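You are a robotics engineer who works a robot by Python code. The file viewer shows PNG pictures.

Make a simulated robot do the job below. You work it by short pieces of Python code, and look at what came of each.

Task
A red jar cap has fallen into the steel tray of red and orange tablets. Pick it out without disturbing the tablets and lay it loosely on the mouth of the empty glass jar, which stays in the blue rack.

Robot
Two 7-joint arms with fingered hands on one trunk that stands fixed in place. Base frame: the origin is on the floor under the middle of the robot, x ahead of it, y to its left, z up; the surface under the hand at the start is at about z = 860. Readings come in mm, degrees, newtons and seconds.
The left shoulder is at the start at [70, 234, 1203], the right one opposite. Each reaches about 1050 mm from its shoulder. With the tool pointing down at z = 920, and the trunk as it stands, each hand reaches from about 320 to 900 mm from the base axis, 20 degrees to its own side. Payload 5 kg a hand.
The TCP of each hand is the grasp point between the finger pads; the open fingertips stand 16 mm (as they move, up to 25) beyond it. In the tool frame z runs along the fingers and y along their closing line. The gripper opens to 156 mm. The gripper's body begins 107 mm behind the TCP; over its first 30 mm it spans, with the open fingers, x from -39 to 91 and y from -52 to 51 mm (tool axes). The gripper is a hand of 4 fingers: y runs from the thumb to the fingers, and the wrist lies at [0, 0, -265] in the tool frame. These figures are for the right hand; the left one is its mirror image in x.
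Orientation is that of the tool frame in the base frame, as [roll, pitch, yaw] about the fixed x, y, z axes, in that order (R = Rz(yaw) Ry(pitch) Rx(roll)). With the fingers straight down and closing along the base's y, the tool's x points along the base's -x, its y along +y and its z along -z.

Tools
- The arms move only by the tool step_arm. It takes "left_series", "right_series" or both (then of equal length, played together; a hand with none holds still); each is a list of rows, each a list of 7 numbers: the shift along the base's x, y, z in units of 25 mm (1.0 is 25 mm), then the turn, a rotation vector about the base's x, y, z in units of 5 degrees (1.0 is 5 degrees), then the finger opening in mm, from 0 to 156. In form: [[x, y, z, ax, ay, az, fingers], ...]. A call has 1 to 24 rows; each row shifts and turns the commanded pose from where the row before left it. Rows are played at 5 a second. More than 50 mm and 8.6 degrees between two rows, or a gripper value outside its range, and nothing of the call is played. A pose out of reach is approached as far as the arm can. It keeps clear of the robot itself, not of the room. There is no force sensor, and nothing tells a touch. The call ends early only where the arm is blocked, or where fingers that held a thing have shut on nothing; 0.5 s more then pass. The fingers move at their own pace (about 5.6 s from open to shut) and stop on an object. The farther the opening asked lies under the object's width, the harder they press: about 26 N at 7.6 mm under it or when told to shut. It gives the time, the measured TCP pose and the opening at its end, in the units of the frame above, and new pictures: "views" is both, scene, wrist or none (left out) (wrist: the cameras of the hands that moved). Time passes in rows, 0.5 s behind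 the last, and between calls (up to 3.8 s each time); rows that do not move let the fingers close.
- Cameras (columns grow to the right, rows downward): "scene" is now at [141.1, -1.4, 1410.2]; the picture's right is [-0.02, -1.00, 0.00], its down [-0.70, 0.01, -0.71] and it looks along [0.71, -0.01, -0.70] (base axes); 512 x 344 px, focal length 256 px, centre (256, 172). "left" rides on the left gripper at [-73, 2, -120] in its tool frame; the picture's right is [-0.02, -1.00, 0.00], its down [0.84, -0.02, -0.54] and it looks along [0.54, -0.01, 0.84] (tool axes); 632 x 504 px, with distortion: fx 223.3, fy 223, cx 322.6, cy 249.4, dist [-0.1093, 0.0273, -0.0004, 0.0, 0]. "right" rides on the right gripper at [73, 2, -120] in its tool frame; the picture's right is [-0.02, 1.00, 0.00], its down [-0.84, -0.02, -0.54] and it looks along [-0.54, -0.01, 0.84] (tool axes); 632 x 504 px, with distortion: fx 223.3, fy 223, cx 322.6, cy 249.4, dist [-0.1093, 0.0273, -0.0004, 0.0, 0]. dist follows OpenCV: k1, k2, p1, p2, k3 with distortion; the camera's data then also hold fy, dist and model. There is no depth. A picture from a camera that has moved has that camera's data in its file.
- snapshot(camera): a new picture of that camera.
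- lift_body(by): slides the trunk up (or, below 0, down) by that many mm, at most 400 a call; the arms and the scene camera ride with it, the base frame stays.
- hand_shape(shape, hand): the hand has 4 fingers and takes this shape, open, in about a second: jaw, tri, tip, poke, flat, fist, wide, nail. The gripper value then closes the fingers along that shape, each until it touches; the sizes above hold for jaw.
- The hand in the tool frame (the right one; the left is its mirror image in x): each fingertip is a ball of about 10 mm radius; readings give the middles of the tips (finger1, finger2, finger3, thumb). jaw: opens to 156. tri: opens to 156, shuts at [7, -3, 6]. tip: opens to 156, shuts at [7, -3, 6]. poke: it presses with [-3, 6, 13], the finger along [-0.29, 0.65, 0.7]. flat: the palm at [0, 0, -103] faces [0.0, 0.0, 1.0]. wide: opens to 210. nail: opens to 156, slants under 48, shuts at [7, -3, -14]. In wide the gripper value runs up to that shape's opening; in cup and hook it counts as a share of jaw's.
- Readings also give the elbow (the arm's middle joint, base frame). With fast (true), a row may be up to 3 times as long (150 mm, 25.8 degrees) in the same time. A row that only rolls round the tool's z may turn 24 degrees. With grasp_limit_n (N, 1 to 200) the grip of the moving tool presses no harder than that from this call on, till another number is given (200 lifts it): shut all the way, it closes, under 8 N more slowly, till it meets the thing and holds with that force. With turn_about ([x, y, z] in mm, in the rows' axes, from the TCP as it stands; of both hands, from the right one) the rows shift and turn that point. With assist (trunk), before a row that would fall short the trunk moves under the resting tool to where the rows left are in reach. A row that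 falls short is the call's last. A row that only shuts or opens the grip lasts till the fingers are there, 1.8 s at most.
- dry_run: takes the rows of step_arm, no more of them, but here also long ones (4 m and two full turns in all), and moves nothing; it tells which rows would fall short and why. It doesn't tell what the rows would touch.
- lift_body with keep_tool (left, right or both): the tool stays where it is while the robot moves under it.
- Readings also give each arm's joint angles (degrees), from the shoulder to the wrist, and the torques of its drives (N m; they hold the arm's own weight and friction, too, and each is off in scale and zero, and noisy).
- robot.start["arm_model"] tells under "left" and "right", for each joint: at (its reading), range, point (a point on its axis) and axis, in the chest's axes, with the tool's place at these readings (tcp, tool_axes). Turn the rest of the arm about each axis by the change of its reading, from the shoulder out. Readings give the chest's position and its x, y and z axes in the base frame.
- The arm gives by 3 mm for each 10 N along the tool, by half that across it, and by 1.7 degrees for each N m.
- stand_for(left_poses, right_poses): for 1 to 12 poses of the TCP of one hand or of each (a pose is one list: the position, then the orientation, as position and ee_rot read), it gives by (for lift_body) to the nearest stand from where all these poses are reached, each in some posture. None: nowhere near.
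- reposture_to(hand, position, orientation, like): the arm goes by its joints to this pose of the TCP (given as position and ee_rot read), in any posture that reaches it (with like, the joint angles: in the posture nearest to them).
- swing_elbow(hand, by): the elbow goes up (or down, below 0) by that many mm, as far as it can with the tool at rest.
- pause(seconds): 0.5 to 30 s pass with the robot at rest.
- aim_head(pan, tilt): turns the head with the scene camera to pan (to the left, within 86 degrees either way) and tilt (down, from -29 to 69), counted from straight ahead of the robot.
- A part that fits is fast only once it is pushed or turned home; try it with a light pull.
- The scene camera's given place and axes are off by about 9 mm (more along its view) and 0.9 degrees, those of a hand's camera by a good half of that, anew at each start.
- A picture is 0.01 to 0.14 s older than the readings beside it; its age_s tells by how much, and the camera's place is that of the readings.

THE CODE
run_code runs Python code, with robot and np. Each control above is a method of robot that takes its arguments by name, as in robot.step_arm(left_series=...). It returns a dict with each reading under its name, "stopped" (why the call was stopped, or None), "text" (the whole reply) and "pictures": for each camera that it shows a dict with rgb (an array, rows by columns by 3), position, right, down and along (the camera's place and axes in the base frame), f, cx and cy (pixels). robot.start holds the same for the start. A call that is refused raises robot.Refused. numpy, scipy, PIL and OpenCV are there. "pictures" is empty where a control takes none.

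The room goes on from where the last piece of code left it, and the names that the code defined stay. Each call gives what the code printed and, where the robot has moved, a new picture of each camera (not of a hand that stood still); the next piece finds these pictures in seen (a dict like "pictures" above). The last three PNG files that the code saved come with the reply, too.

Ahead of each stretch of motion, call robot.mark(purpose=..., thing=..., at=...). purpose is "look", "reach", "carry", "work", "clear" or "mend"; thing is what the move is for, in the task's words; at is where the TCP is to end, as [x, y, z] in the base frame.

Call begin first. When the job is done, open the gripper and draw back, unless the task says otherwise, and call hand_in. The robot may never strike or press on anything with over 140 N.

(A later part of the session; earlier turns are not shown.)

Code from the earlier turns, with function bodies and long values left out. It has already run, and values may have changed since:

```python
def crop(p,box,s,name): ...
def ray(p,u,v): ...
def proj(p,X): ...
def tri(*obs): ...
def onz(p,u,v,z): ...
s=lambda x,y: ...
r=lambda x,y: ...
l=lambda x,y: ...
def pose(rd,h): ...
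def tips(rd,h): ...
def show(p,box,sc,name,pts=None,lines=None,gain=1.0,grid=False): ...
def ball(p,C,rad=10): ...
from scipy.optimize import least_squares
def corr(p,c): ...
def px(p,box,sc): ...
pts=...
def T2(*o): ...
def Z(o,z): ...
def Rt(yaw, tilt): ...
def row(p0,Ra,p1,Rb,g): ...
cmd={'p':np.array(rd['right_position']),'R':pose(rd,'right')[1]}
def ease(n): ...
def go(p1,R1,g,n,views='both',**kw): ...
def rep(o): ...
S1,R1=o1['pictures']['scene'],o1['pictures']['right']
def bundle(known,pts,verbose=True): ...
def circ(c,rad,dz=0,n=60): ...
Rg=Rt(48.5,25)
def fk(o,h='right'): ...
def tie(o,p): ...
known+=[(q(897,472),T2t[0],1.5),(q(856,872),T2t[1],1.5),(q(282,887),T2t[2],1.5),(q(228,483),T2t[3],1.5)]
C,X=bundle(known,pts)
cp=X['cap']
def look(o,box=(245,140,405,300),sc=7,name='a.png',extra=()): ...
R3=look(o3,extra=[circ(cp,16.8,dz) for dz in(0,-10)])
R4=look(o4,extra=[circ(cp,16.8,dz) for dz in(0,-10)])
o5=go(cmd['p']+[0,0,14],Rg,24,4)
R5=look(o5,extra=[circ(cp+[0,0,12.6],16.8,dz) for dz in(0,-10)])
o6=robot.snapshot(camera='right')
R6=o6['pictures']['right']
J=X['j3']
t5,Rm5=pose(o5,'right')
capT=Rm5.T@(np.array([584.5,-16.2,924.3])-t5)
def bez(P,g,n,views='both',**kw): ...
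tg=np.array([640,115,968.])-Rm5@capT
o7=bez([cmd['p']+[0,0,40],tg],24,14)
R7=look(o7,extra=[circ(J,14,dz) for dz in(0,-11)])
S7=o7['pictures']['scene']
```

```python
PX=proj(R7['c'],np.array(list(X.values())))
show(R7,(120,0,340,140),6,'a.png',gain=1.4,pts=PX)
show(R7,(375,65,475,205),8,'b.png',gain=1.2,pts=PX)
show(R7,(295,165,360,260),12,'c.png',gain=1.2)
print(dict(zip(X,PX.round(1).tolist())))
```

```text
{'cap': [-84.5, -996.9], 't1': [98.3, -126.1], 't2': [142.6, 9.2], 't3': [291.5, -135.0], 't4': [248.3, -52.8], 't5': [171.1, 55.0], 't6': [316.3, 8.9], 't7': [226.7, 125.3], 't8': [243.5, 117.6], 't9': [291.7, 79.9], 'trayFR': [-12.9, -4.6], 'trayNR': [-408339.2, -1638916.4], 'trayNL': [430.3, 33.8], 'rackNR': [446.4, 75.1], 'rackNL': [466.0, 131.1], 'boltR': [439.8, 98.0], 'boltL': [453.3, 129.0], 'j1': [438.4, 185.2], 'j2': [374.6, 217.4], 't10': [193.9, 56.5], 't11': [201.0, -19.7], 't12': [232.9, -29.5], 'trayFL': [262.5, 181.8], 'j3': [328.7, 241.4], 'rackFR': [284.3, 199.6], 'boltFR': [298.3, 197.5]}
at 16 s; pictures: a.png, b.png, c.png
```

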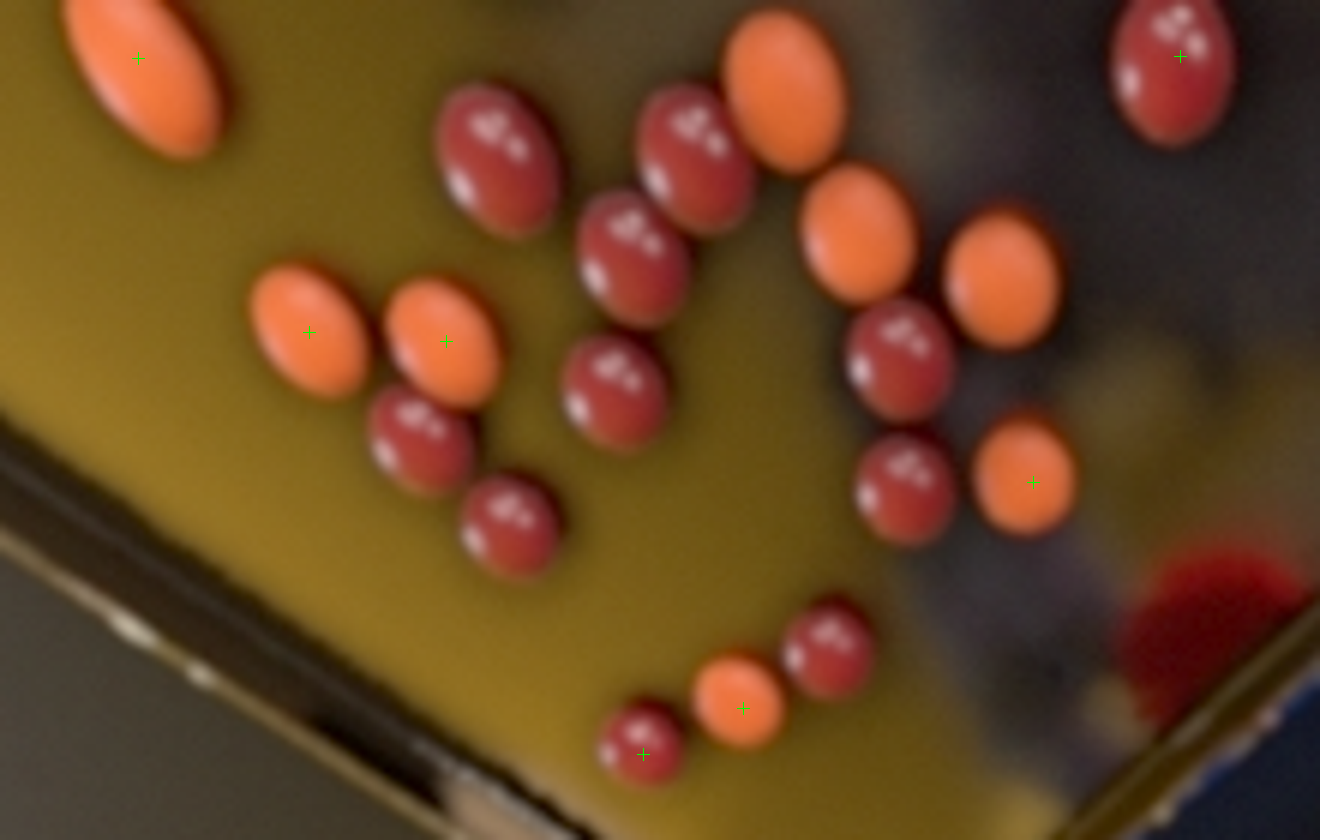

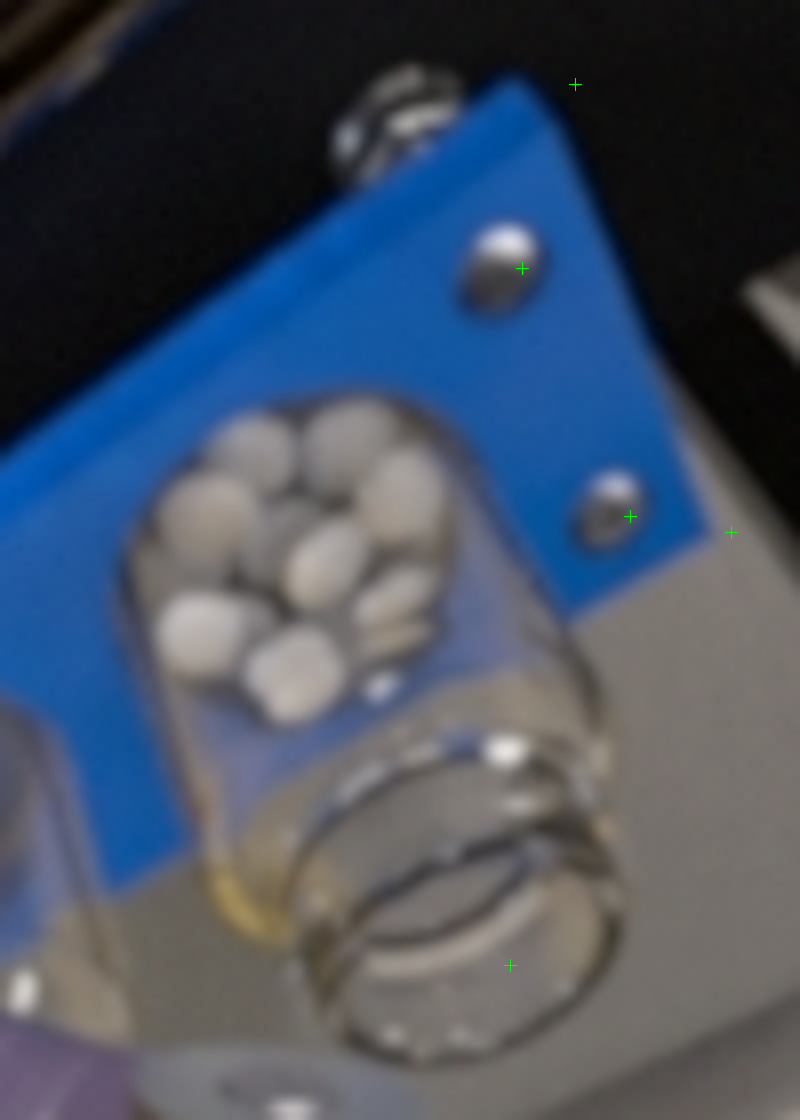

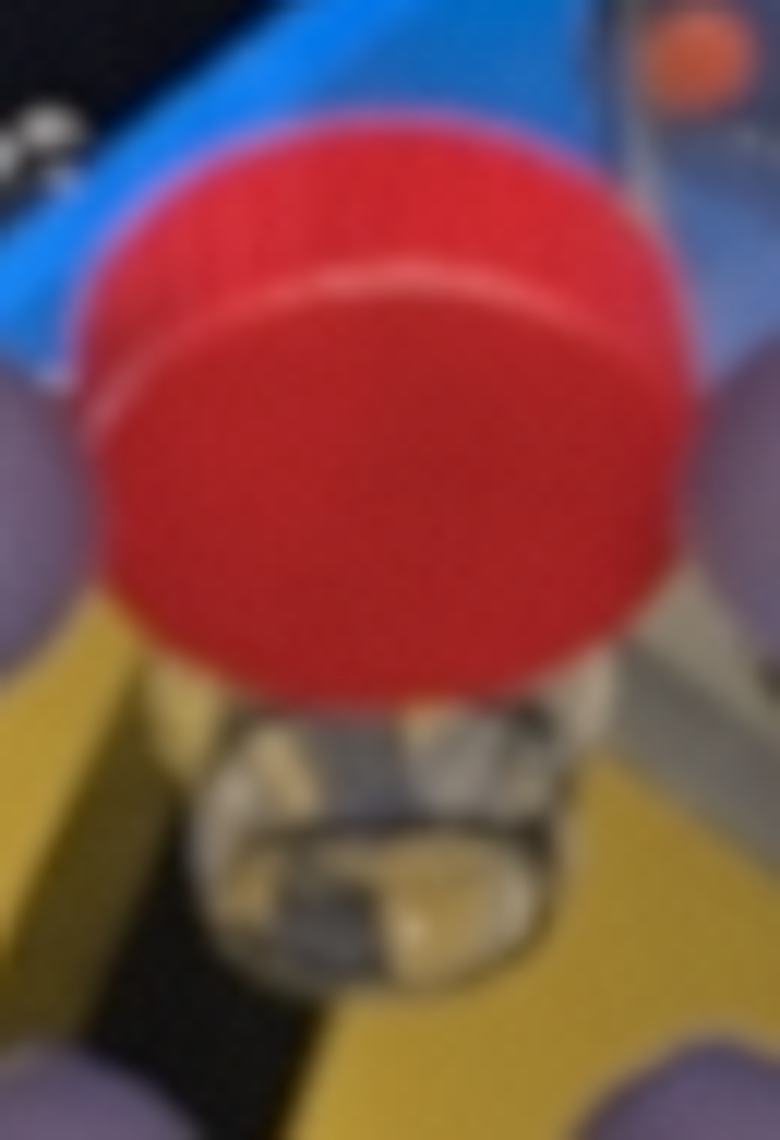

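```python
ua=px(R7,(120,0),6);ub=px(R7,(375,65),8);uc=px(R7,(295,165),12);u7=px(R7,(245,140),7);q3=px(R3,(245,140),7);q3j=px(R3,(335,285),16)
for n,o in {'t5':ua(309,333),'t10':ua(443,343),'t7':ua(642,746),'t8':ua(739,701),'t9':ua(1025,478),'t6':ua(1173,62)+(.8,),'boltR':ub(502,270)+(.6,),'boltL':ub(611,512)+(.6,),'rackNL':ub(715,540)+(.8,),'j1':ub(476,948)+(1,),'j3':uc(384,900)+(.6,),'trayFL':u7(122,288)+(1,)}.items(): pts[n].append(o)
for n,o in {'t4':q3(689,642),'t6':q3(922,736),'t7':q3(408,957),'t8':q3(495,936),'t11':q3(472,692),'t12':q3(606,680),'j3':q3j(465,808)+(.7,),'cap':q3(560,468)}.items(): pts[n].append(o)
s7=px(S7,(130,30),6)
pts['cap7']=[s7(510,752)+(.6,),uc(390,507)]
for n,o in {'t1':s7(814,864),'t2':s7(789,827),'t3':s7(719,956),'t4':s7(729,914),'t9':s7(630,878)}.items(): pts[n].append(o)
C,X=bundle(known,pts);J=X['j3'];cp=X['cap']
from scipy.ndimage import map_coordinates,gaussian_filter
def capmodel(c,nrm,rad,h,fil):
    nrm=nrm/np.linalg.norm(nrm);a=np.cross(nrm,[0,1,0]);a/=np.linalg.norm(a);b=np.cross(nrm,a);t=np.linspace(0,2*np.pi,120)[:,None];e=a*np.cos(t)+b*np.sin(t)
    rings=[c+e*rad-nrm*h]+[c+e*(rad-fil+fil*np.cos(w))-nrm*(fil-fil*np.sin(w)) for w in np.linspace(0,np.pi/2,5)]
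    return rings
def edgepts(p,c0,angs,r0,r1):
    im=p['rgb'].astype(float);red=(im[...,0]-im[...,1]);out=[]
    for a in np.radians(angs):
        rr=np.arange(r0,r1,.1);v=map_coordinates(gaussian_filter(red,.5),[c0[1]+rr*np.sin(a),c0[0]+rr*np.cos(a)],order=3)
        i=np.argmin(np.gradient(v));out.append([c0[0]+rr[i]*np.cos(a),c0[1]+rr[i]*np.sin(a)])
    return np.array(out)
E7=edgepts(R7,(327,199),list(range(40,141,8))+list(range(196,345,8)),18,32)
from scipy.spatial import ConvexHull
def sd(p,rings,E):
    H=ConvexHull(proj(p['c'],np.vstack(rings)));return (E@H.equations[:,:2].T+H.equations[:,2]).max(1)
for rad in(16.3,16.6,17):
    so=least_squares(lambda x:sd(R7,capmodel(x[:3],np.array([0,0,1.]),rad,x[3],1),E7),np.r_[X['cap7'],10]);print(rad,so.x.round(2),np.std(so.fun))
print(tips(o7,'right'))
show(R7,(295,165,360,260),12,'c.png',gain=1.2,pts=E7,lines=[proj(R7['c'],r_) for r_ in [capmodel(so.x[:3],np.array([0,0,1.]),17,so.x[3],1)[i] for i in(0,3)]]+[proj(R7['c'],circ(J,13.3))])
show(R7,(375,65,475,205),8,'b.png',gain=1.2,lines=[proj(R7['c'],circ(X['j1'],13.3,dz)) for dz in (0,-11)])
```

```text
s [-8.76  0.8  -0.28 -1.09 -0.5   0.16] [3.83 3.15 1.76 0.27 0.32 0.17]
r [-0.19  1.23 -1.73  0.23  0.16  0.07] [0.52 0.56 0.66 0.17 0.14 0.14]
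l [ 3.63 -6.84 -4.66  0.02  0.26  0.47] [1.19 1.17 1.23 0.26 0.2  0.21]
cap [585.4 -17.1 911.9] [0.6 0.7 0.9] [0.2, 0.3, 0.5, 0.1, 0.1, 0.1]
t1 [629.1 -19.6 903.6] [0.7 0.7 0.9] [0.2, 0.1, 0.1, 0.1, 0.3]
t2 [653.7  -8.3 903.6] [0.8 0.7 0.9] [0.1, 0.3, 0.1, 0.2, 0.2]
t3 [574.9  23.8 904.2] [0.7 0.9 1.2] [0.0, 0.1, 0.1, 0.0]
t4 [599.3  19.4 903.9] [0.7 0.9 1. ] [0.1, 0.0, 0.2, 0.1, 0.2, 0.1]
t5 [663.    7.1 903.5] [0.6 0.6 0.8] [0.3, 0.1, 0.1, 0.2, 0.2, 0.0]
t6 [589.8  51.9 904.8] [0.5 0.6 0.7] [0.0, 0.1, 0.3, 0.3, 0.1, 0.1]
t7 [678.   50.9 904.3] [0.7 0.7 0.8] [0.3, 0.1, 0.4, 0.2, 0.4, 0.2]
t8 [665.3  56.5 903.4] [0.6 0.7 0.8] [0.3, 0.1, 0.2, 0.3, 0.1, 0.2]
t9 [623.4  64.6 903.6] [0.6 0.6 0.7] [0.2, 0.1, 0.3, 0.2, 0.1, 0.2]
trayFR [699.7 -48.8 909. ] [1.7 1.6 2.3] [0.5, 0.2, 0.1]
trayNR [551.  -47.8 908.7] [1.6 2.  4.6] [1.1, 0.7, 0.4]
trayNL [551.1  98.1 909. ] [1.7 1.8 2.5] [0.6, 0.9, 0.4]
rackNR [548.7 133.7 891.3] [2.7 4.2 5.1] [0.2, 0.2]
rackNL [550.4 185.5 891.7] [0.8 2.3 2.6] [0.5, 0.3, 0.2]
boltR [557.8 145.8 890.7] [0.6 1.1 1.4] [0.1, 0.2, 0.2]
boltL [557.8 175.9 891.6] [0.7 1.2 1.4] [0.1, 0.2, 0.4]
j1 [584.6 161.4 949. ] [0.9 3.7 3.4] [0.2, 1.6, 0.5]
j2 [633.4 161.6 949.8] [2.3 4.  2.6] [0.9, 0.5, 0.4]
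t10 [654.4  16.7 903.7] [0.6 0.6 0.8] [0.1, 0.1, 0.3, 0.1, 0.2, 0.1]
t11 [622.6   8.6 904.5] [0.7 0.7 0.8] [0.1, 0.2, 0.5, 0.0, 0.5]
t12 [608.9  16.6 905.3] [1.  1.2 1.4] [0.2, 0.3, 0.2, 0.3]
trayFL [698.9  97.7 910. ] [1.9 1.5 1.9] [0.5, 0.5, 0.3, 0.1]
j3 [680.8 160.7 949.5] [1.4 1.6 1.2] [0.8, 0.1, 0.5, 0.3, 0.2]
rackFR [720.4 137.3 889.1] [3.5 3.7 2.7] [0.2, 0.6, 0.2]
boltFR [704.  143.  893.3] [2.  2.3 1.8] [0.1, 0.2, 0.1]
cap7 [638.9 113.4 968.8] [2.  2.2 2.7] [0.7, 0.1]
known [[-0.3, -0.5], [0.2, 0.2], [0.3, 0.1], [-0.0, -0.6], [-2.2, -1.2], [-1.7, 0.0], [0.5, 0.1], [0.7, 0.7], [0.9, 0.1], [-0.8, -0.0], [0.3, -0.7], [-0.4, -1.7], [0.0, -0.3], [0.5, 0.4], [0.2, 0.0], [-0.7, -0.1], [0.6, -1.2], [0.4, -0.5], [0.4, 0.2], [0.4, 0.5], [0.7, 0.2], [0.6, 0.8], [-1.9, 0.7], [-0.4, 0.6]]
16.3 [639.77 113.96 968.61  11.24] 0.1777381466343264
16.6 [640.99 115.38 966.88  11.43] 0.17810611414764746
17 [642.61 117.27 964.57  11.7 ] 0.17857763451753467
[[621.48072743 129.15722569 967.98904913]
 [652.34040892 153.8238386  987.41527536]
 [680.77918166 129.22239986 987.09059563]
 [657.60051853  96.78963909 967.99437598]]
at 16 s; pictures: c.png, b.png
```

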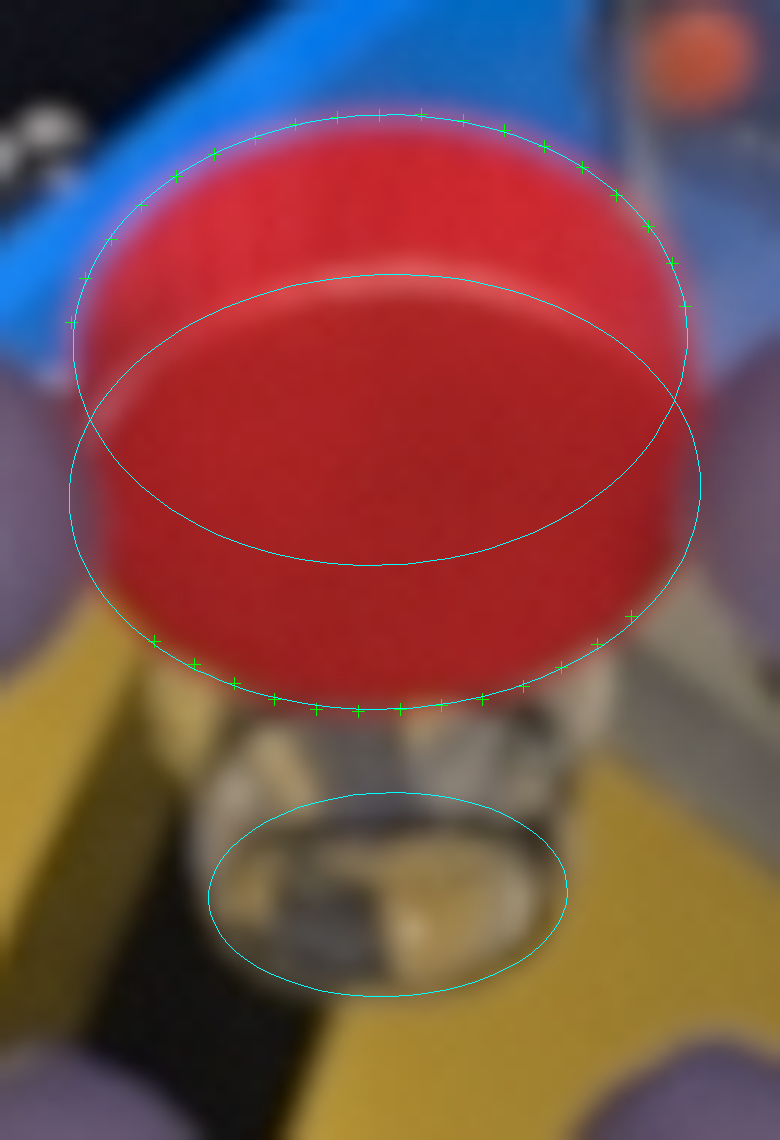

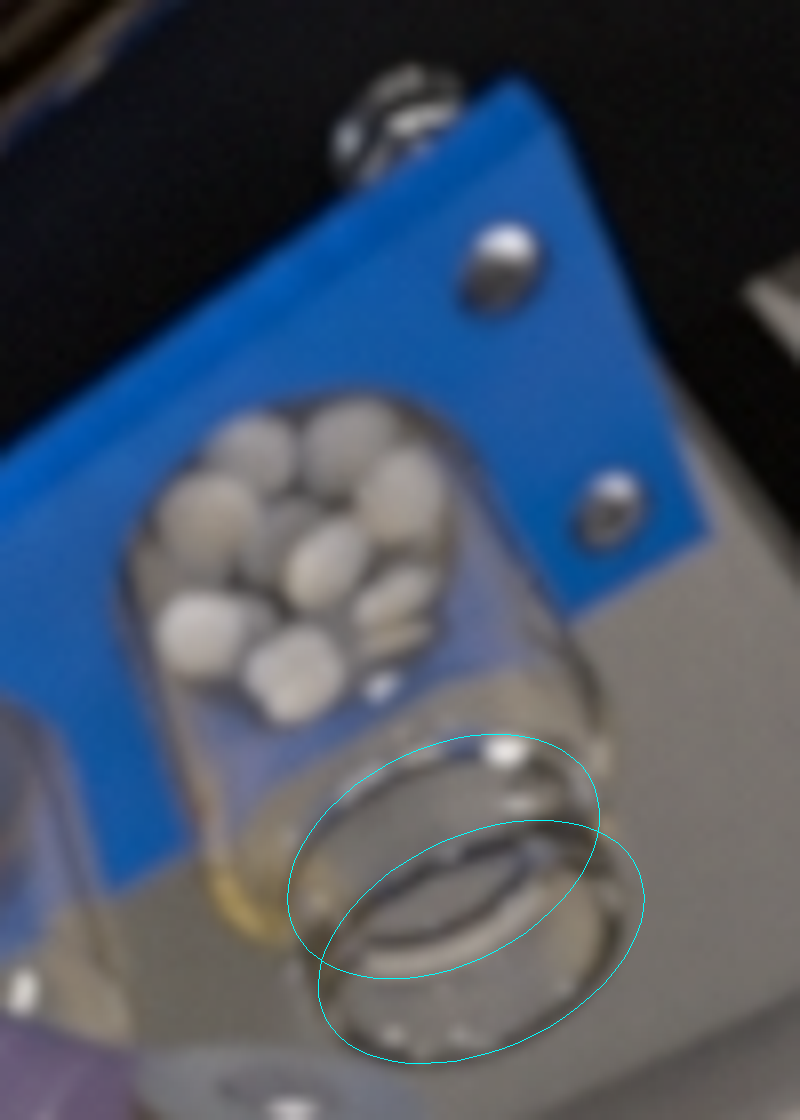

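```python
t7,Rm7=pose(o7,'right');cap7=np.array([639.9,114.1,968.2])
capT=Rm7.T@(cap7-t7)
Mc=lambda p:np.c_[p['c']['right'],p['c']['down'],p['c']['along']]
capC=Mc(R7).T@(cap7-R7['c']['position'])
tg=cmd['p']+np.array([681,160.6,966.5])-cap7
robot.mark(purpose='carry',thing='red jar cap',at=[float(v) for v in tg-[0,0,14]])
o8=bez([cmd['p']+[20,23,5],tg],24,9)
R8=look(o8,extra=[circ(J,13.5,dz) for dz in(0,-11)]+[circ(J,17.5,dz) for dz in(-18,-58)])
t8,Rm8=pose(o8,'right');print('cap',t8+Rm8@capT,R8['c']['position']+Mc(R8)@capC)
show(R8,(265,100,395,235),9,'b.png',gain=1.2)
S8=o8['pictures']['scene'];S8['c']=corr(S8,C['s'])
show(S8,(160,105,240,210),10,'c.png',gain=1.5)
```

```text
stopped None
clock 18.0
left_position [655.4, 300.5, 1154.8]
right_position [694.6, 172.7, 980.3]
right_ee_rot [-180.0, 25.2, -131.6]
right_gripper_width 28.6
right_shape tip
right_fingertips [[21.8, 25.3, 6.0], [-21.7, 18.6, 5.0], [-22.0, -19.0, 5.5], [22.0, -23.2, 5.9]]
right_joint angles [81.8, 12.9, -75.2, 71.5, -105.4, 74.6, 98.4]
right_joint torques [22.74, 0.4, 12.8, 3.56, 0.9, -0.69, -0.13]
right_elbow [417.6, -281.1, 1163.3]
chest position [0.9, -1.1, 1203.7]
[[664.3 176.7 965.6]
 [695.1 201.3 985. ]
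 [723.6 176.7 984.7]
 [700.4 144.3 965.6]] mid [682.3 160.5 965.6] cmd [693.4 173.  982.1]
cap [682.7 161.6 965.8] [682.88094837 161.33385704 965.29516666]
at 18 s; pictures: scene, right, a.png, b.png, c.png
```

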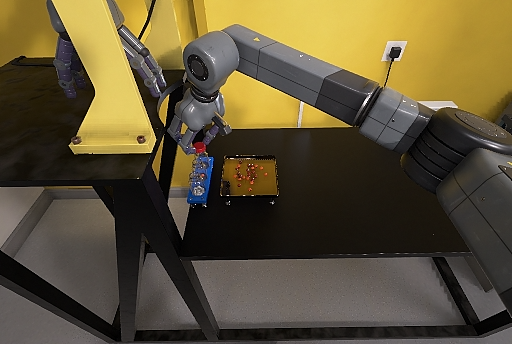

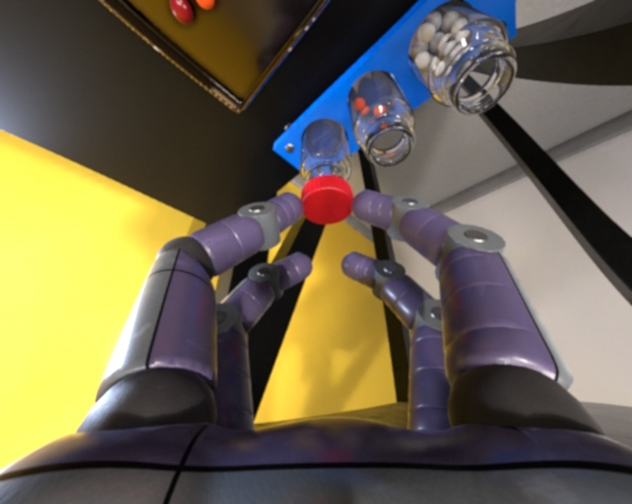

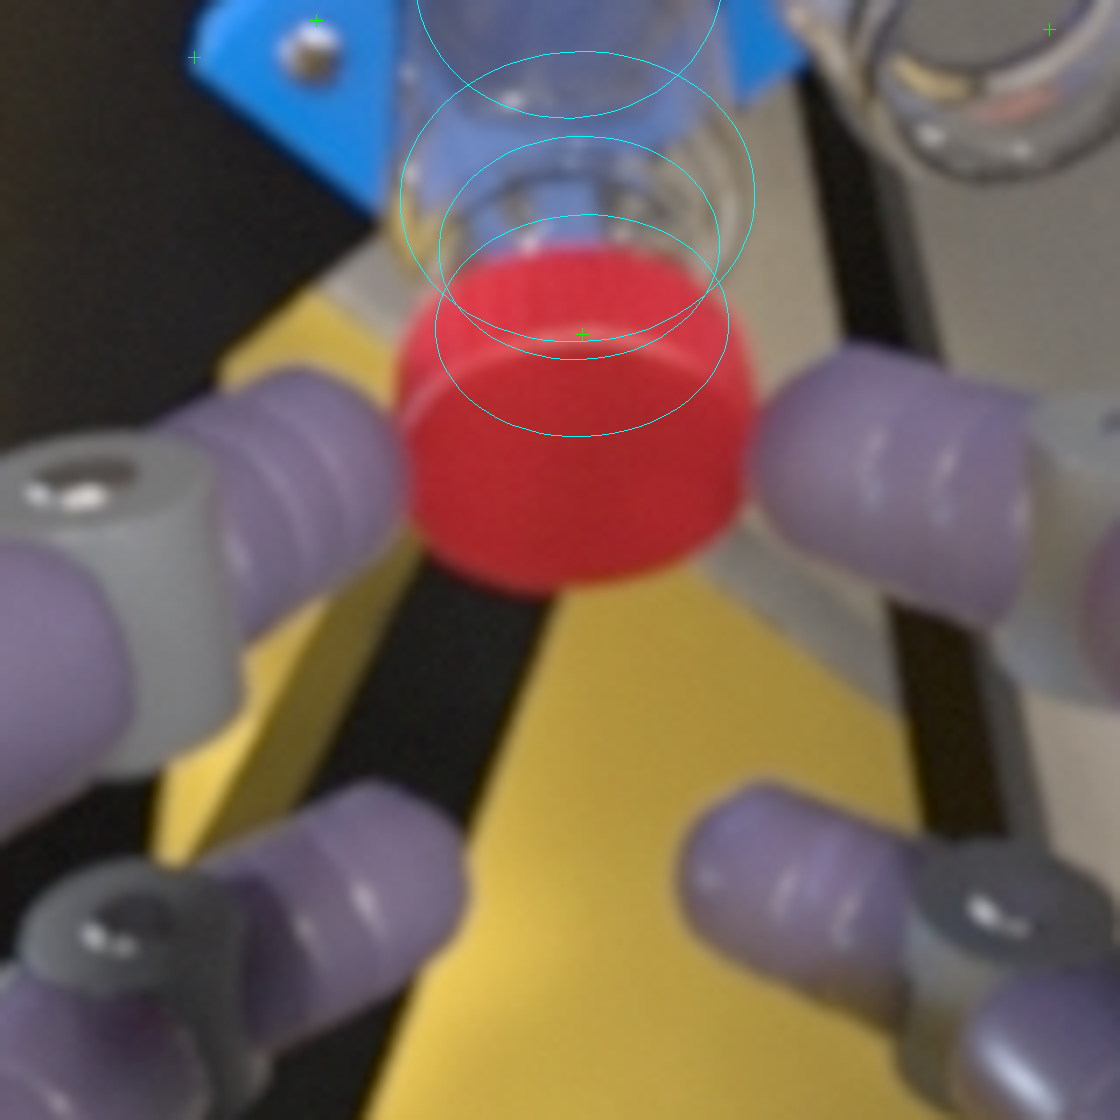

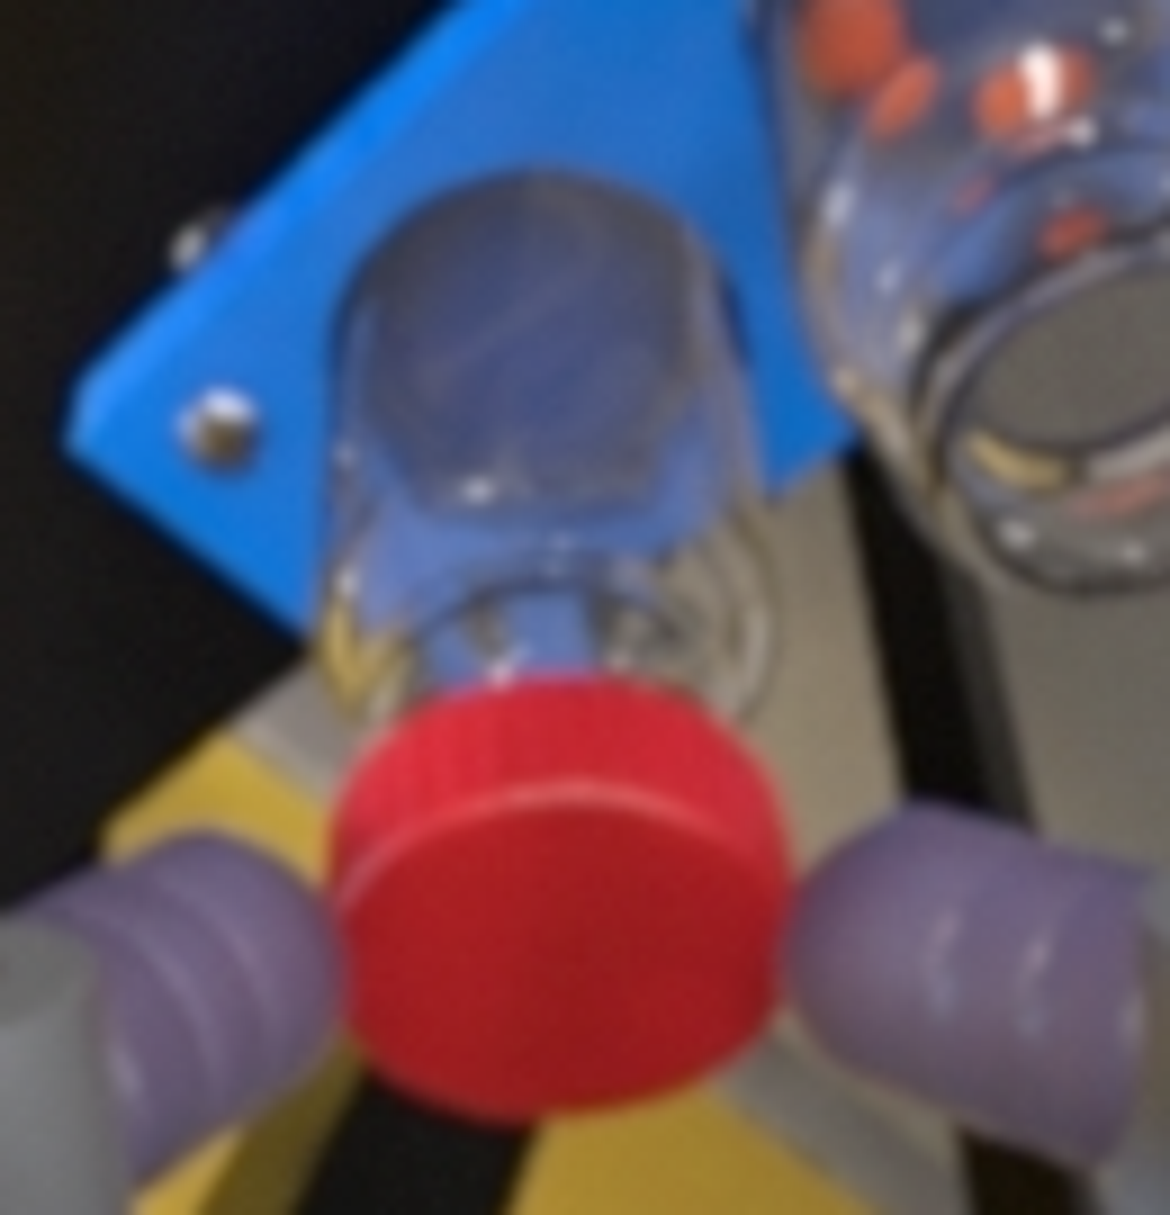

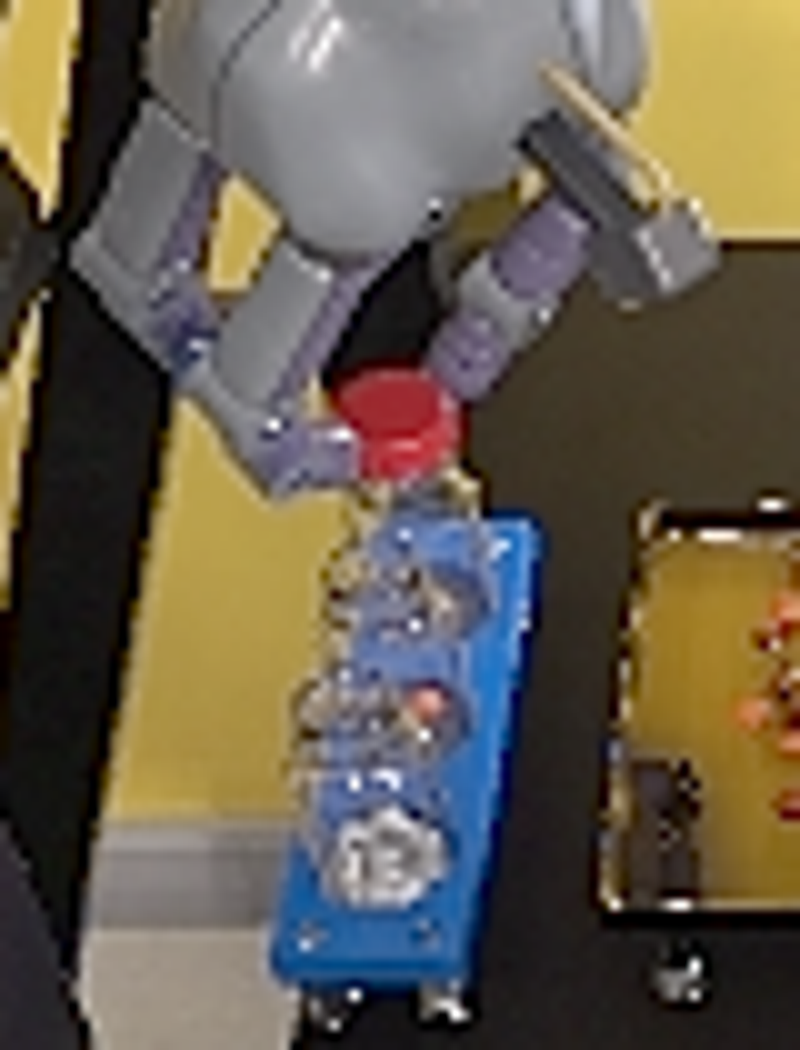

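```python
show(R8,(335,55,435,180),9,'a.png',gain=1.2)
show(R8,(395,0,530,125),9,'b.png',gain=1.2)
show(R8,(290,108,365,195),14,'c.png',gain=1.0)
```

```text
at 18 s; pictures: a.png, b.png, c.png
```

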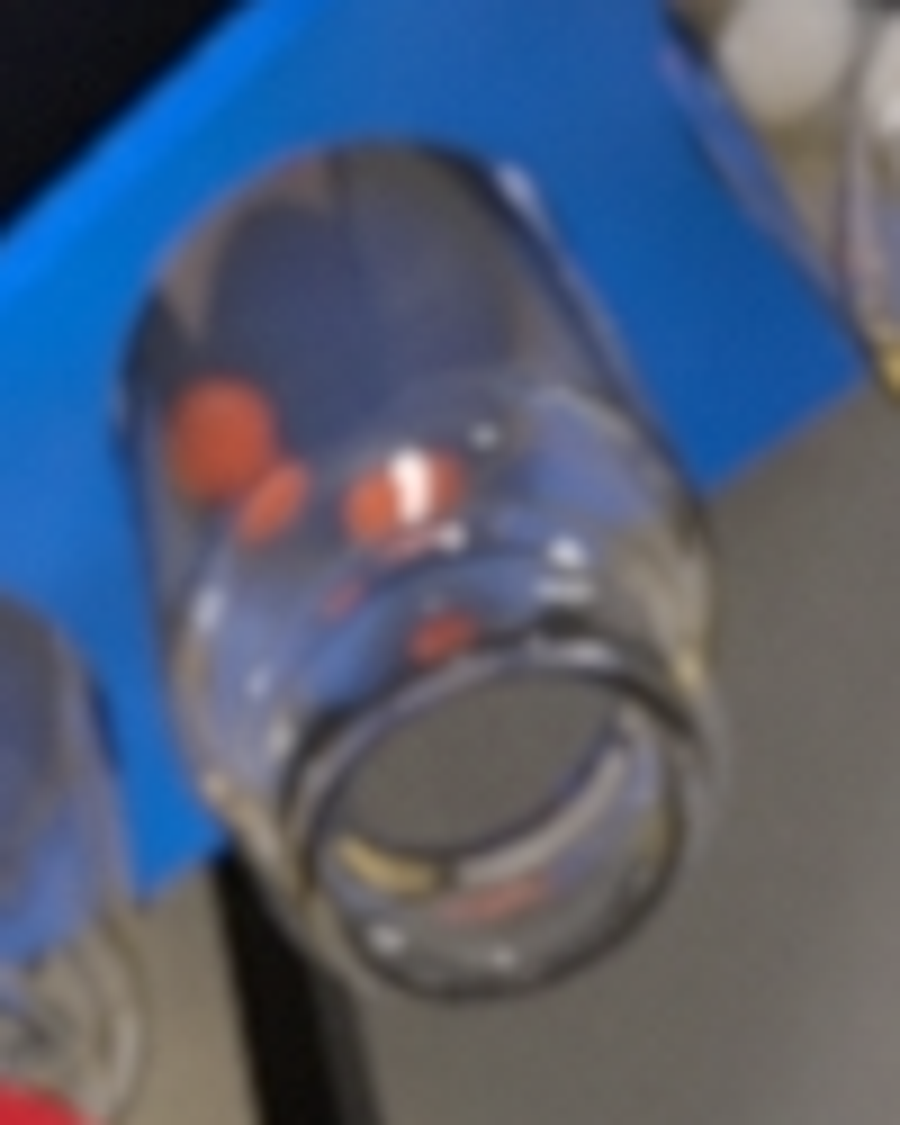

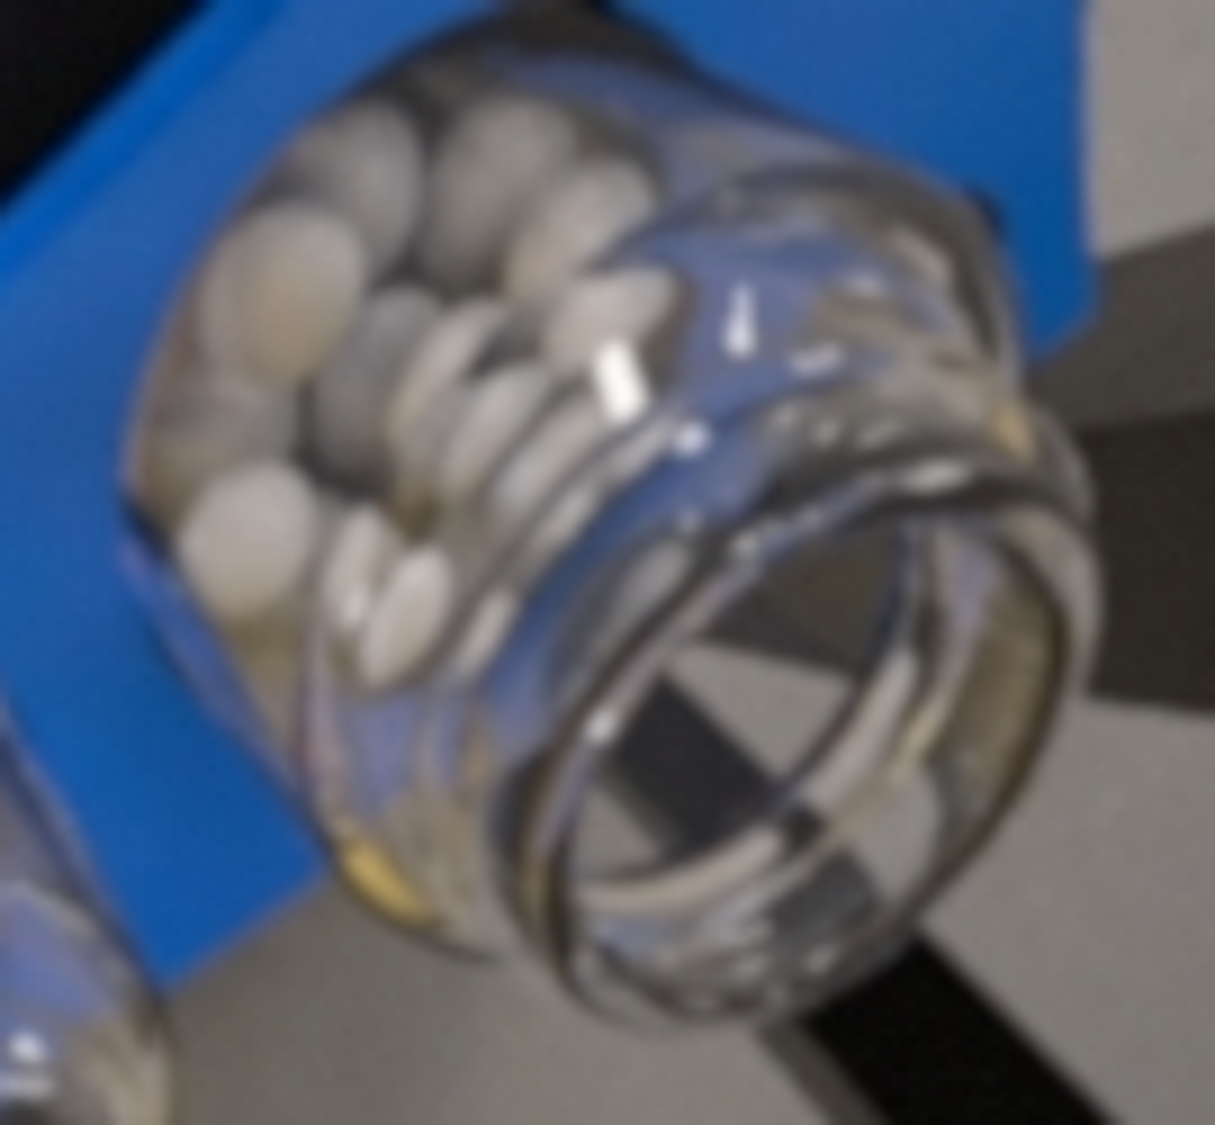

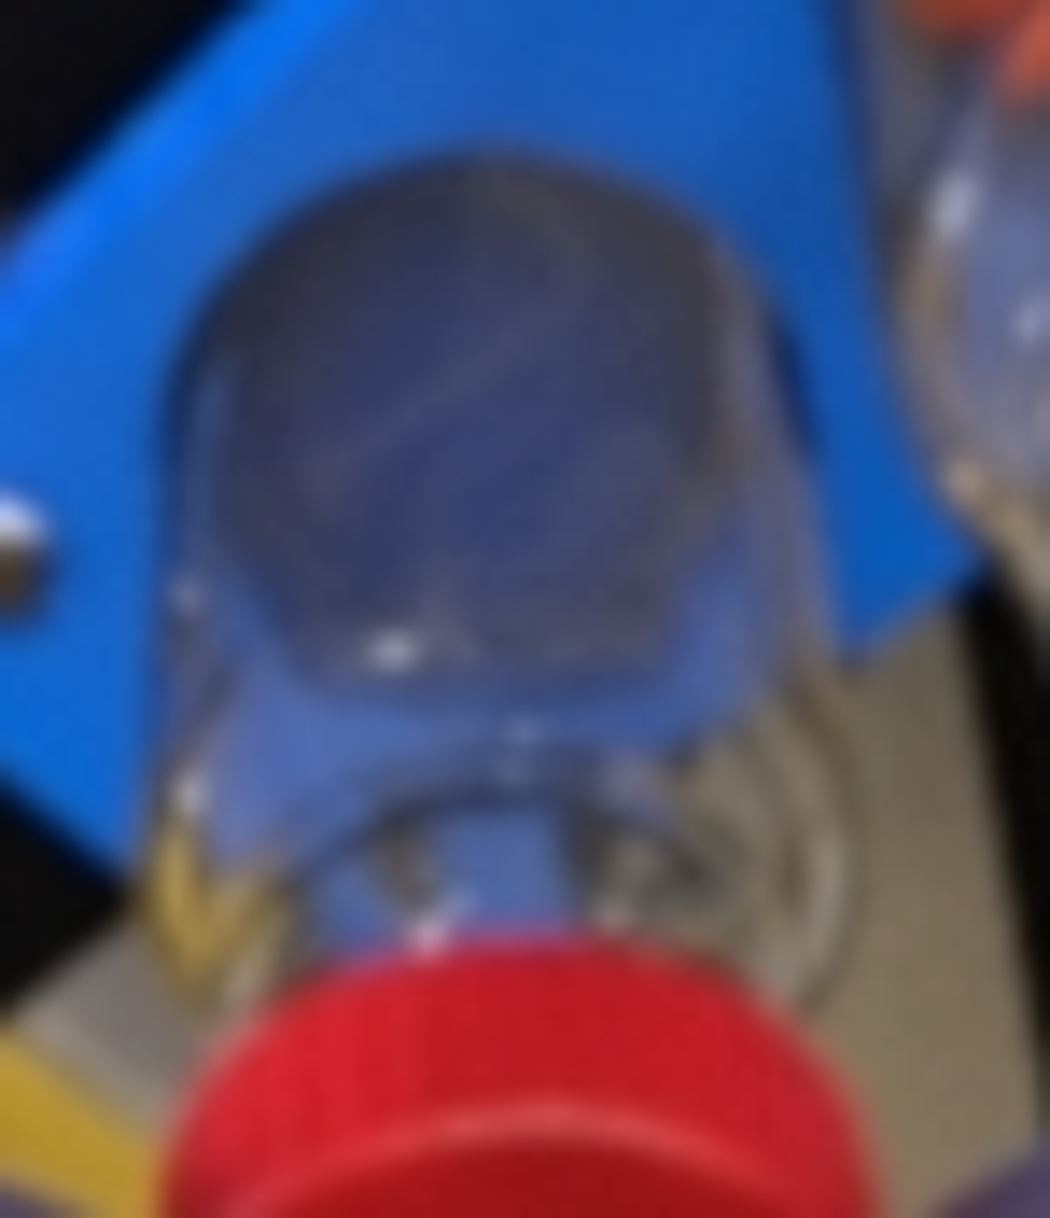

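```python
va=px(R8,(335,55),9);vb=px(R8,(395,0),9);vc=px(R8,(290,108),14);v8=px(R8,(265,100),9)
def fitc(f,P,z,rad=None):
    Q=np.array([onz(f(*p_)[0]['c'],*f(*p_)[1:],z) for p_ in P])[:,:2]
    so=least_squares(lambda x:np.linalg.norm(Q-x[:2],axis=1)-(x[2] if rad is None else rad),np.r_[Q.mean(0)+[4,4],13]);return so.x.round(2),round(float(np.std(so.fun)),2)
m2=[(312,860),(330,795),(390,735),(460,690),(540,668),(610,678),(665,730),(682,810),(655,890),(590,950),(510,985),(440,990),(370,965),(325,910)]
m1=[(562,900),(580,800),(630,715),(700,630),(790,555),(880,510),(960,500),(1030,560),(1062,640),(1045,740),(990,845),(920,915),(830,975),(720,1005),(630,990),(575,950)]
m17=[(330,990),(355,930),(410,885),(480,852),(550,838),(600,870),(615,925),(590,985),(530,1035),(450,1060),(380,1050)]
m37=[(215,900),(250,850),(330,828),(420,822),(500,835),(545,880),(525,940),(460,980),(380,992),(290,975)]
def cpx(f,P,z):
    c_=fitc(f,P,z)[0];p=f(0,0)[0];return (p,*proj(p['c'],np.r_[c_[:2],z])[0])
pts['j1']=pts['j1'][:2]+[cpx(ub,m17,949)+(.5,),cpx(vb,m1,949)+(.5,)]
pts['j2'].append(cpx(va,m2,949)+(.4,))
pts['boltFR'].append(v8(220,428)+(.6,));pts['rackFR'].append(v8(60,445)+(.8,))
pts['t7'].append((R8,181.5,10.5,1.5))
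C,X=bundle(known,pts);J=X['j3']
n3=[(300,875),(360,830),(420,802),(500,792),(580,805),(650,835),(705,880)];n2=[(330,625),(400,575),(470,552),(520,547),(290,690)]
h3=[(160,420),(205,305),(290,215),(400,163),(500,148),(600,165),(700,215),(770,295),(808,400)]
h2=[(118,400),(135,315),(180,245),(250,180),(330,145),(410,138),(480,160)];h1=[(122,480),(145,370),(200,250),(280,150),(370,75),(470,15)]
for z in(947,948.5,950): print('mouth',z,fitc(vb,m1,z),fitc(ub,m17,z),fitc(va,m2,z),fitc(uc,m37,z))
for z in(937,939,941): print('neck',z,fitc(va,n2,z,13),fitc(vc,n3,z,13),fitc(vc,n3,z))
for z in(888,890,892): print('hole',z,fitc(vb,h1,z),fitc(va,h2,z),fitc(vc,h3,z))
def side(f,P):
    out=[]
    for p_ in P:
        o,d=ray(R8['c'],*f(*p_)[1:]);out.append(np.degrees(np.arctan2(d[1],d[0])))
    return np.round(out,2)
print('az',side(vc,[(140,880),(152,750),(160,600)]),side(vc,[(862,830),(845,660),(815,500)]),R8['c']['position'])
E8=edgepts(R8,(327,199),list(range(40,141,8))+list(range(196,345,8)),18,32)
for rad in(16.2,16.4,16.6):
    so=least_squares(lambda x:sd(R8,capmodel(x[:3],np.array([0,0,1.]),rad,x[3],1),E8),np.r_[682,161,965,10]);print(rad,so.x.round(2),np.std(so.fun))
s8=px(S8,(160,105),10);S8['c']=corr(S8,C['s'])
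print('scene cap',onz(S8['c'],*s8(392,408)[1:],965.5),'bolt px',s8(428,935)[1:],s(262,547)[1:],s8(308,938)[1:],s(168,547)[1:])
```

```text
s [-9.46  0.64 -0.88 -1.11 -0.46  0.24] [3.74 3.15 1.75 0.27 0.31 0.17]
r [ 0.15  1.37 -1.96  0.32  0.03  0.21] [0.49 0.54 0.67 0.16 0.13 0.13]
l [ 3.76 -6.61 -4.81  0.14  0.19  0.43] [1.19 1.17 1.24 0.26 0.2  0.21]
cap [585.7 -16.7 911.2] [0.6 0.7 0.9] [0.2, 0.3, 0.6, 0.1, 0.1, 0.2]
t1 [629.5 -19.4 902.8] [0.7 0.6 0.9] [0.2, 0.1, 0.1, 0.1, 0.3]
t2 [654.3  -8.1 902.9] [0.7 0.7 0.9] [0.1, 0.3, 0.1, 0.2, 0.2]
t3 [575.1  24.3 903.7] [0.7 0.9 1.2] [0.1, 0.1, 0.1, 0.0]
t4 [599.6  19.8 903.3] [0.7 0.9 1. ] [0.1, 0.0, 0.2, 0.1, 0.2, 0.1]
t5 [663.5   7.1 902.9] [0.6 0.6 0.8] [0.2, 0.0, 0.1, 0.2, 0.2, 0.0]
t6 [590.2  52.3 904.3] [0.5 0.6 0.7] [0.0, 0.1, 0.3, 0.3, 0.1, 0.1]
t7 [679.   51.4 903.4] [0.7 0.6 0.8] [0.2, 0.2, 0.4, 0.2, 0.7, 0.2, 3.2]
t8 [665.9  56.8 902.8] [0.6 0.6 0.8] [0.4, 0.2, 0.2, 0.3, 0.1, 0.2]
t9 [623.9  65.  903. ] [0.6 0.6 0.7] [0.1, 0.1, 0.2, 0.2, 0.1, 0.2]
trayFR [700.3 -48.8 908.2] [1.7 1.6 2.3] [0.4, 0.2, 0.1]
trayNR [551.  -47.5 908.1] [1.6 2.  4.6] [1.1, 0.7, 0.4]
trayNL [551.7  98.7 908.6] [1.7 1.8 2.5] [0.6, 0.8, 0.3]
rackNR [549.2 134.4 890.7] [2.7 4.2 5.1] [0.2, 0.2]
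rackNL [551.  186.3 891.3] [0.8 2.3 2.6] [0.6, 0.4, 0.3]
boltR [558.3 146.5 890.2] [0.6 1.1 1.4] [0.1, 0.2, 0.1]
boltL [558.4 176.7 891.1] [0.6 1.2 1.4] [0.1, 0.1, 0.2]
j1 [586.  164.5 947.3] [0.6 1.3 1.4] [0.9, 1.2, 0.2, 0.2]
j2 [635.4 162.7 948.8] [0.8 1.6 2. ] [1.1, 1.2, 0.4, 0.1]
t10 [654.9  16.8 903.1] [0.6 0.6 0.8] [0.2, 0.1, 0.3, 0.1, 0.1, 0.1]
t11 [623.1   8.9 903.8] [0.7 0.7 0.8] [0.0, 0.2, 0.5, 0.0, 0.5]
t12 [609.3  17.  904.7] [1.  1.2 1.4] [0.2, 0.3, 0.2, 0.3]
trayFL [699.9  98.1 909.2] [1.9 1.5 1.9] [0.5, 0.5, 0.3, 0.1]
j3 [682.  161.4 949. ] [1.3 1.6 1.2] [0.8, 0.2, 0.5, 0.3, 0.2]
rackFR [720.6 136.6 888.9] [1.4 1.2 1.7] [0.3, 0.6, 0.2, 0.1]
boltFR [706.8 145.  891.5] [1.1 1.  1.3] [0.5, 0.4, 0.1, 0.3]
cap7 [639.6 113.9 968.6] [2.  2.2 2.7] [0.7, 0.1]
known [[-0.2, -0.5], [0.2, 0.2], [0.2, 0.0], [-0.0, -0.8], [-2.5, -1.6], [-1.7, -0.2], [0.8, 0.3], [0.9, 1.1], [1.3, 0.2], [-0.5, 0.0], [0.4, -0.5], [-0.3, -1.4], [0.2, -0.0], [0.7, 0.7], [0.4, 0.2], [-0.5, 0.0], [0.4, -1.4], [0.4, -0.7], [0.5, 0.3], [0.3, 0.6], [0.6, 0.2], [0.7, 0.8], [-1.7, 0.9], [-0.3, 0.9]]
mouth 947 (array([586.02, 164.61,  11.57]), 0.3) (array([585.99, 164.92,  12.13]), 0.34) (array([635.74, 163.93,  11.37]), 0.22) (array([684.87, 164.16,  12.07]), 0.55)
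mouth 948.5 (array([586.4 , 163.56,  11.41]), 0.29) (array([585.82, 163.27,  11.97]), 0.34) (array([635.48, 162.88,  11.23]), 0.22) (array([683.4 , 162.51,  11.9 ]), 0.54)
mouth 950 (array([586.77, 162.49,  11.26]), 0.28) (array([585.66, 161.62,  11.81]), 0.35) (array([635.22, 161.8 ,  11.06]), 0.23) (array([681.97, 160.85,  11.77]), 0.55)
neck 937 (array([635.39, 163.32,  13.  ]), 0.09) (array([683.82, 162.49,  13.  ]), 0.18) (array([683.03, 161.68,  12.03]), 0.09)
neck 939 (array([635.08, 162.27,  13.  ]), 0.11) (array([682.88, 161.36,  13.  ]), 0.2) (array([681.95, 160.41,  11.85]), 0.08)
neck 941 (array([634.8 , 161.21,  13.  ]), 0.13) (array([681.92, 160.24,  13.  ]), 0.22) (array([680.87, 159.17,  11.71]), 0.07)
hole 888 (array([586.67, 163.44,  19.52]), 0.1) (array([635.21, 162.29,  18.67]), 0.09) (array([683.64, 162.97,  19.26]), 0.13)
hole 890 (array([586.97, 162.54,  19.33]), 0.1) (array([634.92, 161.25,  18.35]), 0.08) (array([682.79, 161.98,  18.97]), 0.1)
hole 892 (array([587.3 , 161.72,  19.19]), 0.1) (array([634.7 , 160.44,  18.21]), 0.08) (array([682.04, 161.09,  18.78]), 0.12)
az [38.86 38.93 38.83] [59.33 59.54 59.33] [ 615.07224304   83.89304432 1059.73817032]
16.2 [681.67 160.77 965.75  11.37] 0.3321206041836765
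16.4 [682.49 161.72 964.58  11.5 ] 0.3320519757068923
16.6 [683.32 162.67 963.41  11.63] 0.3319854009353302
scene cap [680.4 160.6 965.5] bolt px (202.3, 198.0) (202.25, 197.875) (190.3, 198.3) (190.5, 197.875)
at 18 s; pictures: none, as the robot has not moved
```

```python
tg=cmd['p']+[0.7,0.9,-7.5]
robot.mark(purpose='carry',thing='red jar cap',at=[float(v) for v in tg-[0,0,5]])
o9=bez([cmd['p']+[0.7,0.9,-3],tg],24,5)
def chk(o):
    p=o['pictures']['right'];tie(o,p)
    E=edgepts(p,(327,199),list(range(40,141,8))+list(range(196,345,8)),18,32)
    print('edge shift',(E-E8)[:13].mean(0).round(2),(E-E8)[13:].mean(0).round(2),'cmd',cmd['p'],'fk',fk(o)[0].round(1))
    show(p,(265,100,395,235),9,'b.png',gain=1.2)
    show(o['pictures']['scene'],(175,130,225,185),16,'c.png',gain=1.5);return p
print(fk(o8)[0]);R9=chk(o9)
```

```text
stopped None
clock 19.2
left_position [655.4, 300.4, 1154.8]
right_position [695.4, 173.3, 973.9]
right_ee_rot [-180.0, 25.2, -131.6]
right_gripper_width 28.6
right_shape tip
right_fingertips [[21.8, 25.3, 6.0], [-21.7, 18.6, 5.0], [-22.0, -19.0, 5.5], [22.0, -23.2, 5.9]]
right_joint angles [81.3, 12.8, -75.5, 71.2, -105.7, 74.0, 98.3]
right_joint torques [22.35, 0.95, 13.45, 3.46, 1.14, -0.75, 0.04]
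right_elbow [417.2, -282.0, 1159.9]
chest position [1.0, -1.2, 1203.7]
[693.53155251 171.06589986 982.32719124]
edge shift [ 0.03 -0.13] [0.01 0.01] cmd [694.1 173.9 974.6] fk [695.  171.4 974.6]
at 19 s; pictures: scene, right, b.png, c.png
```

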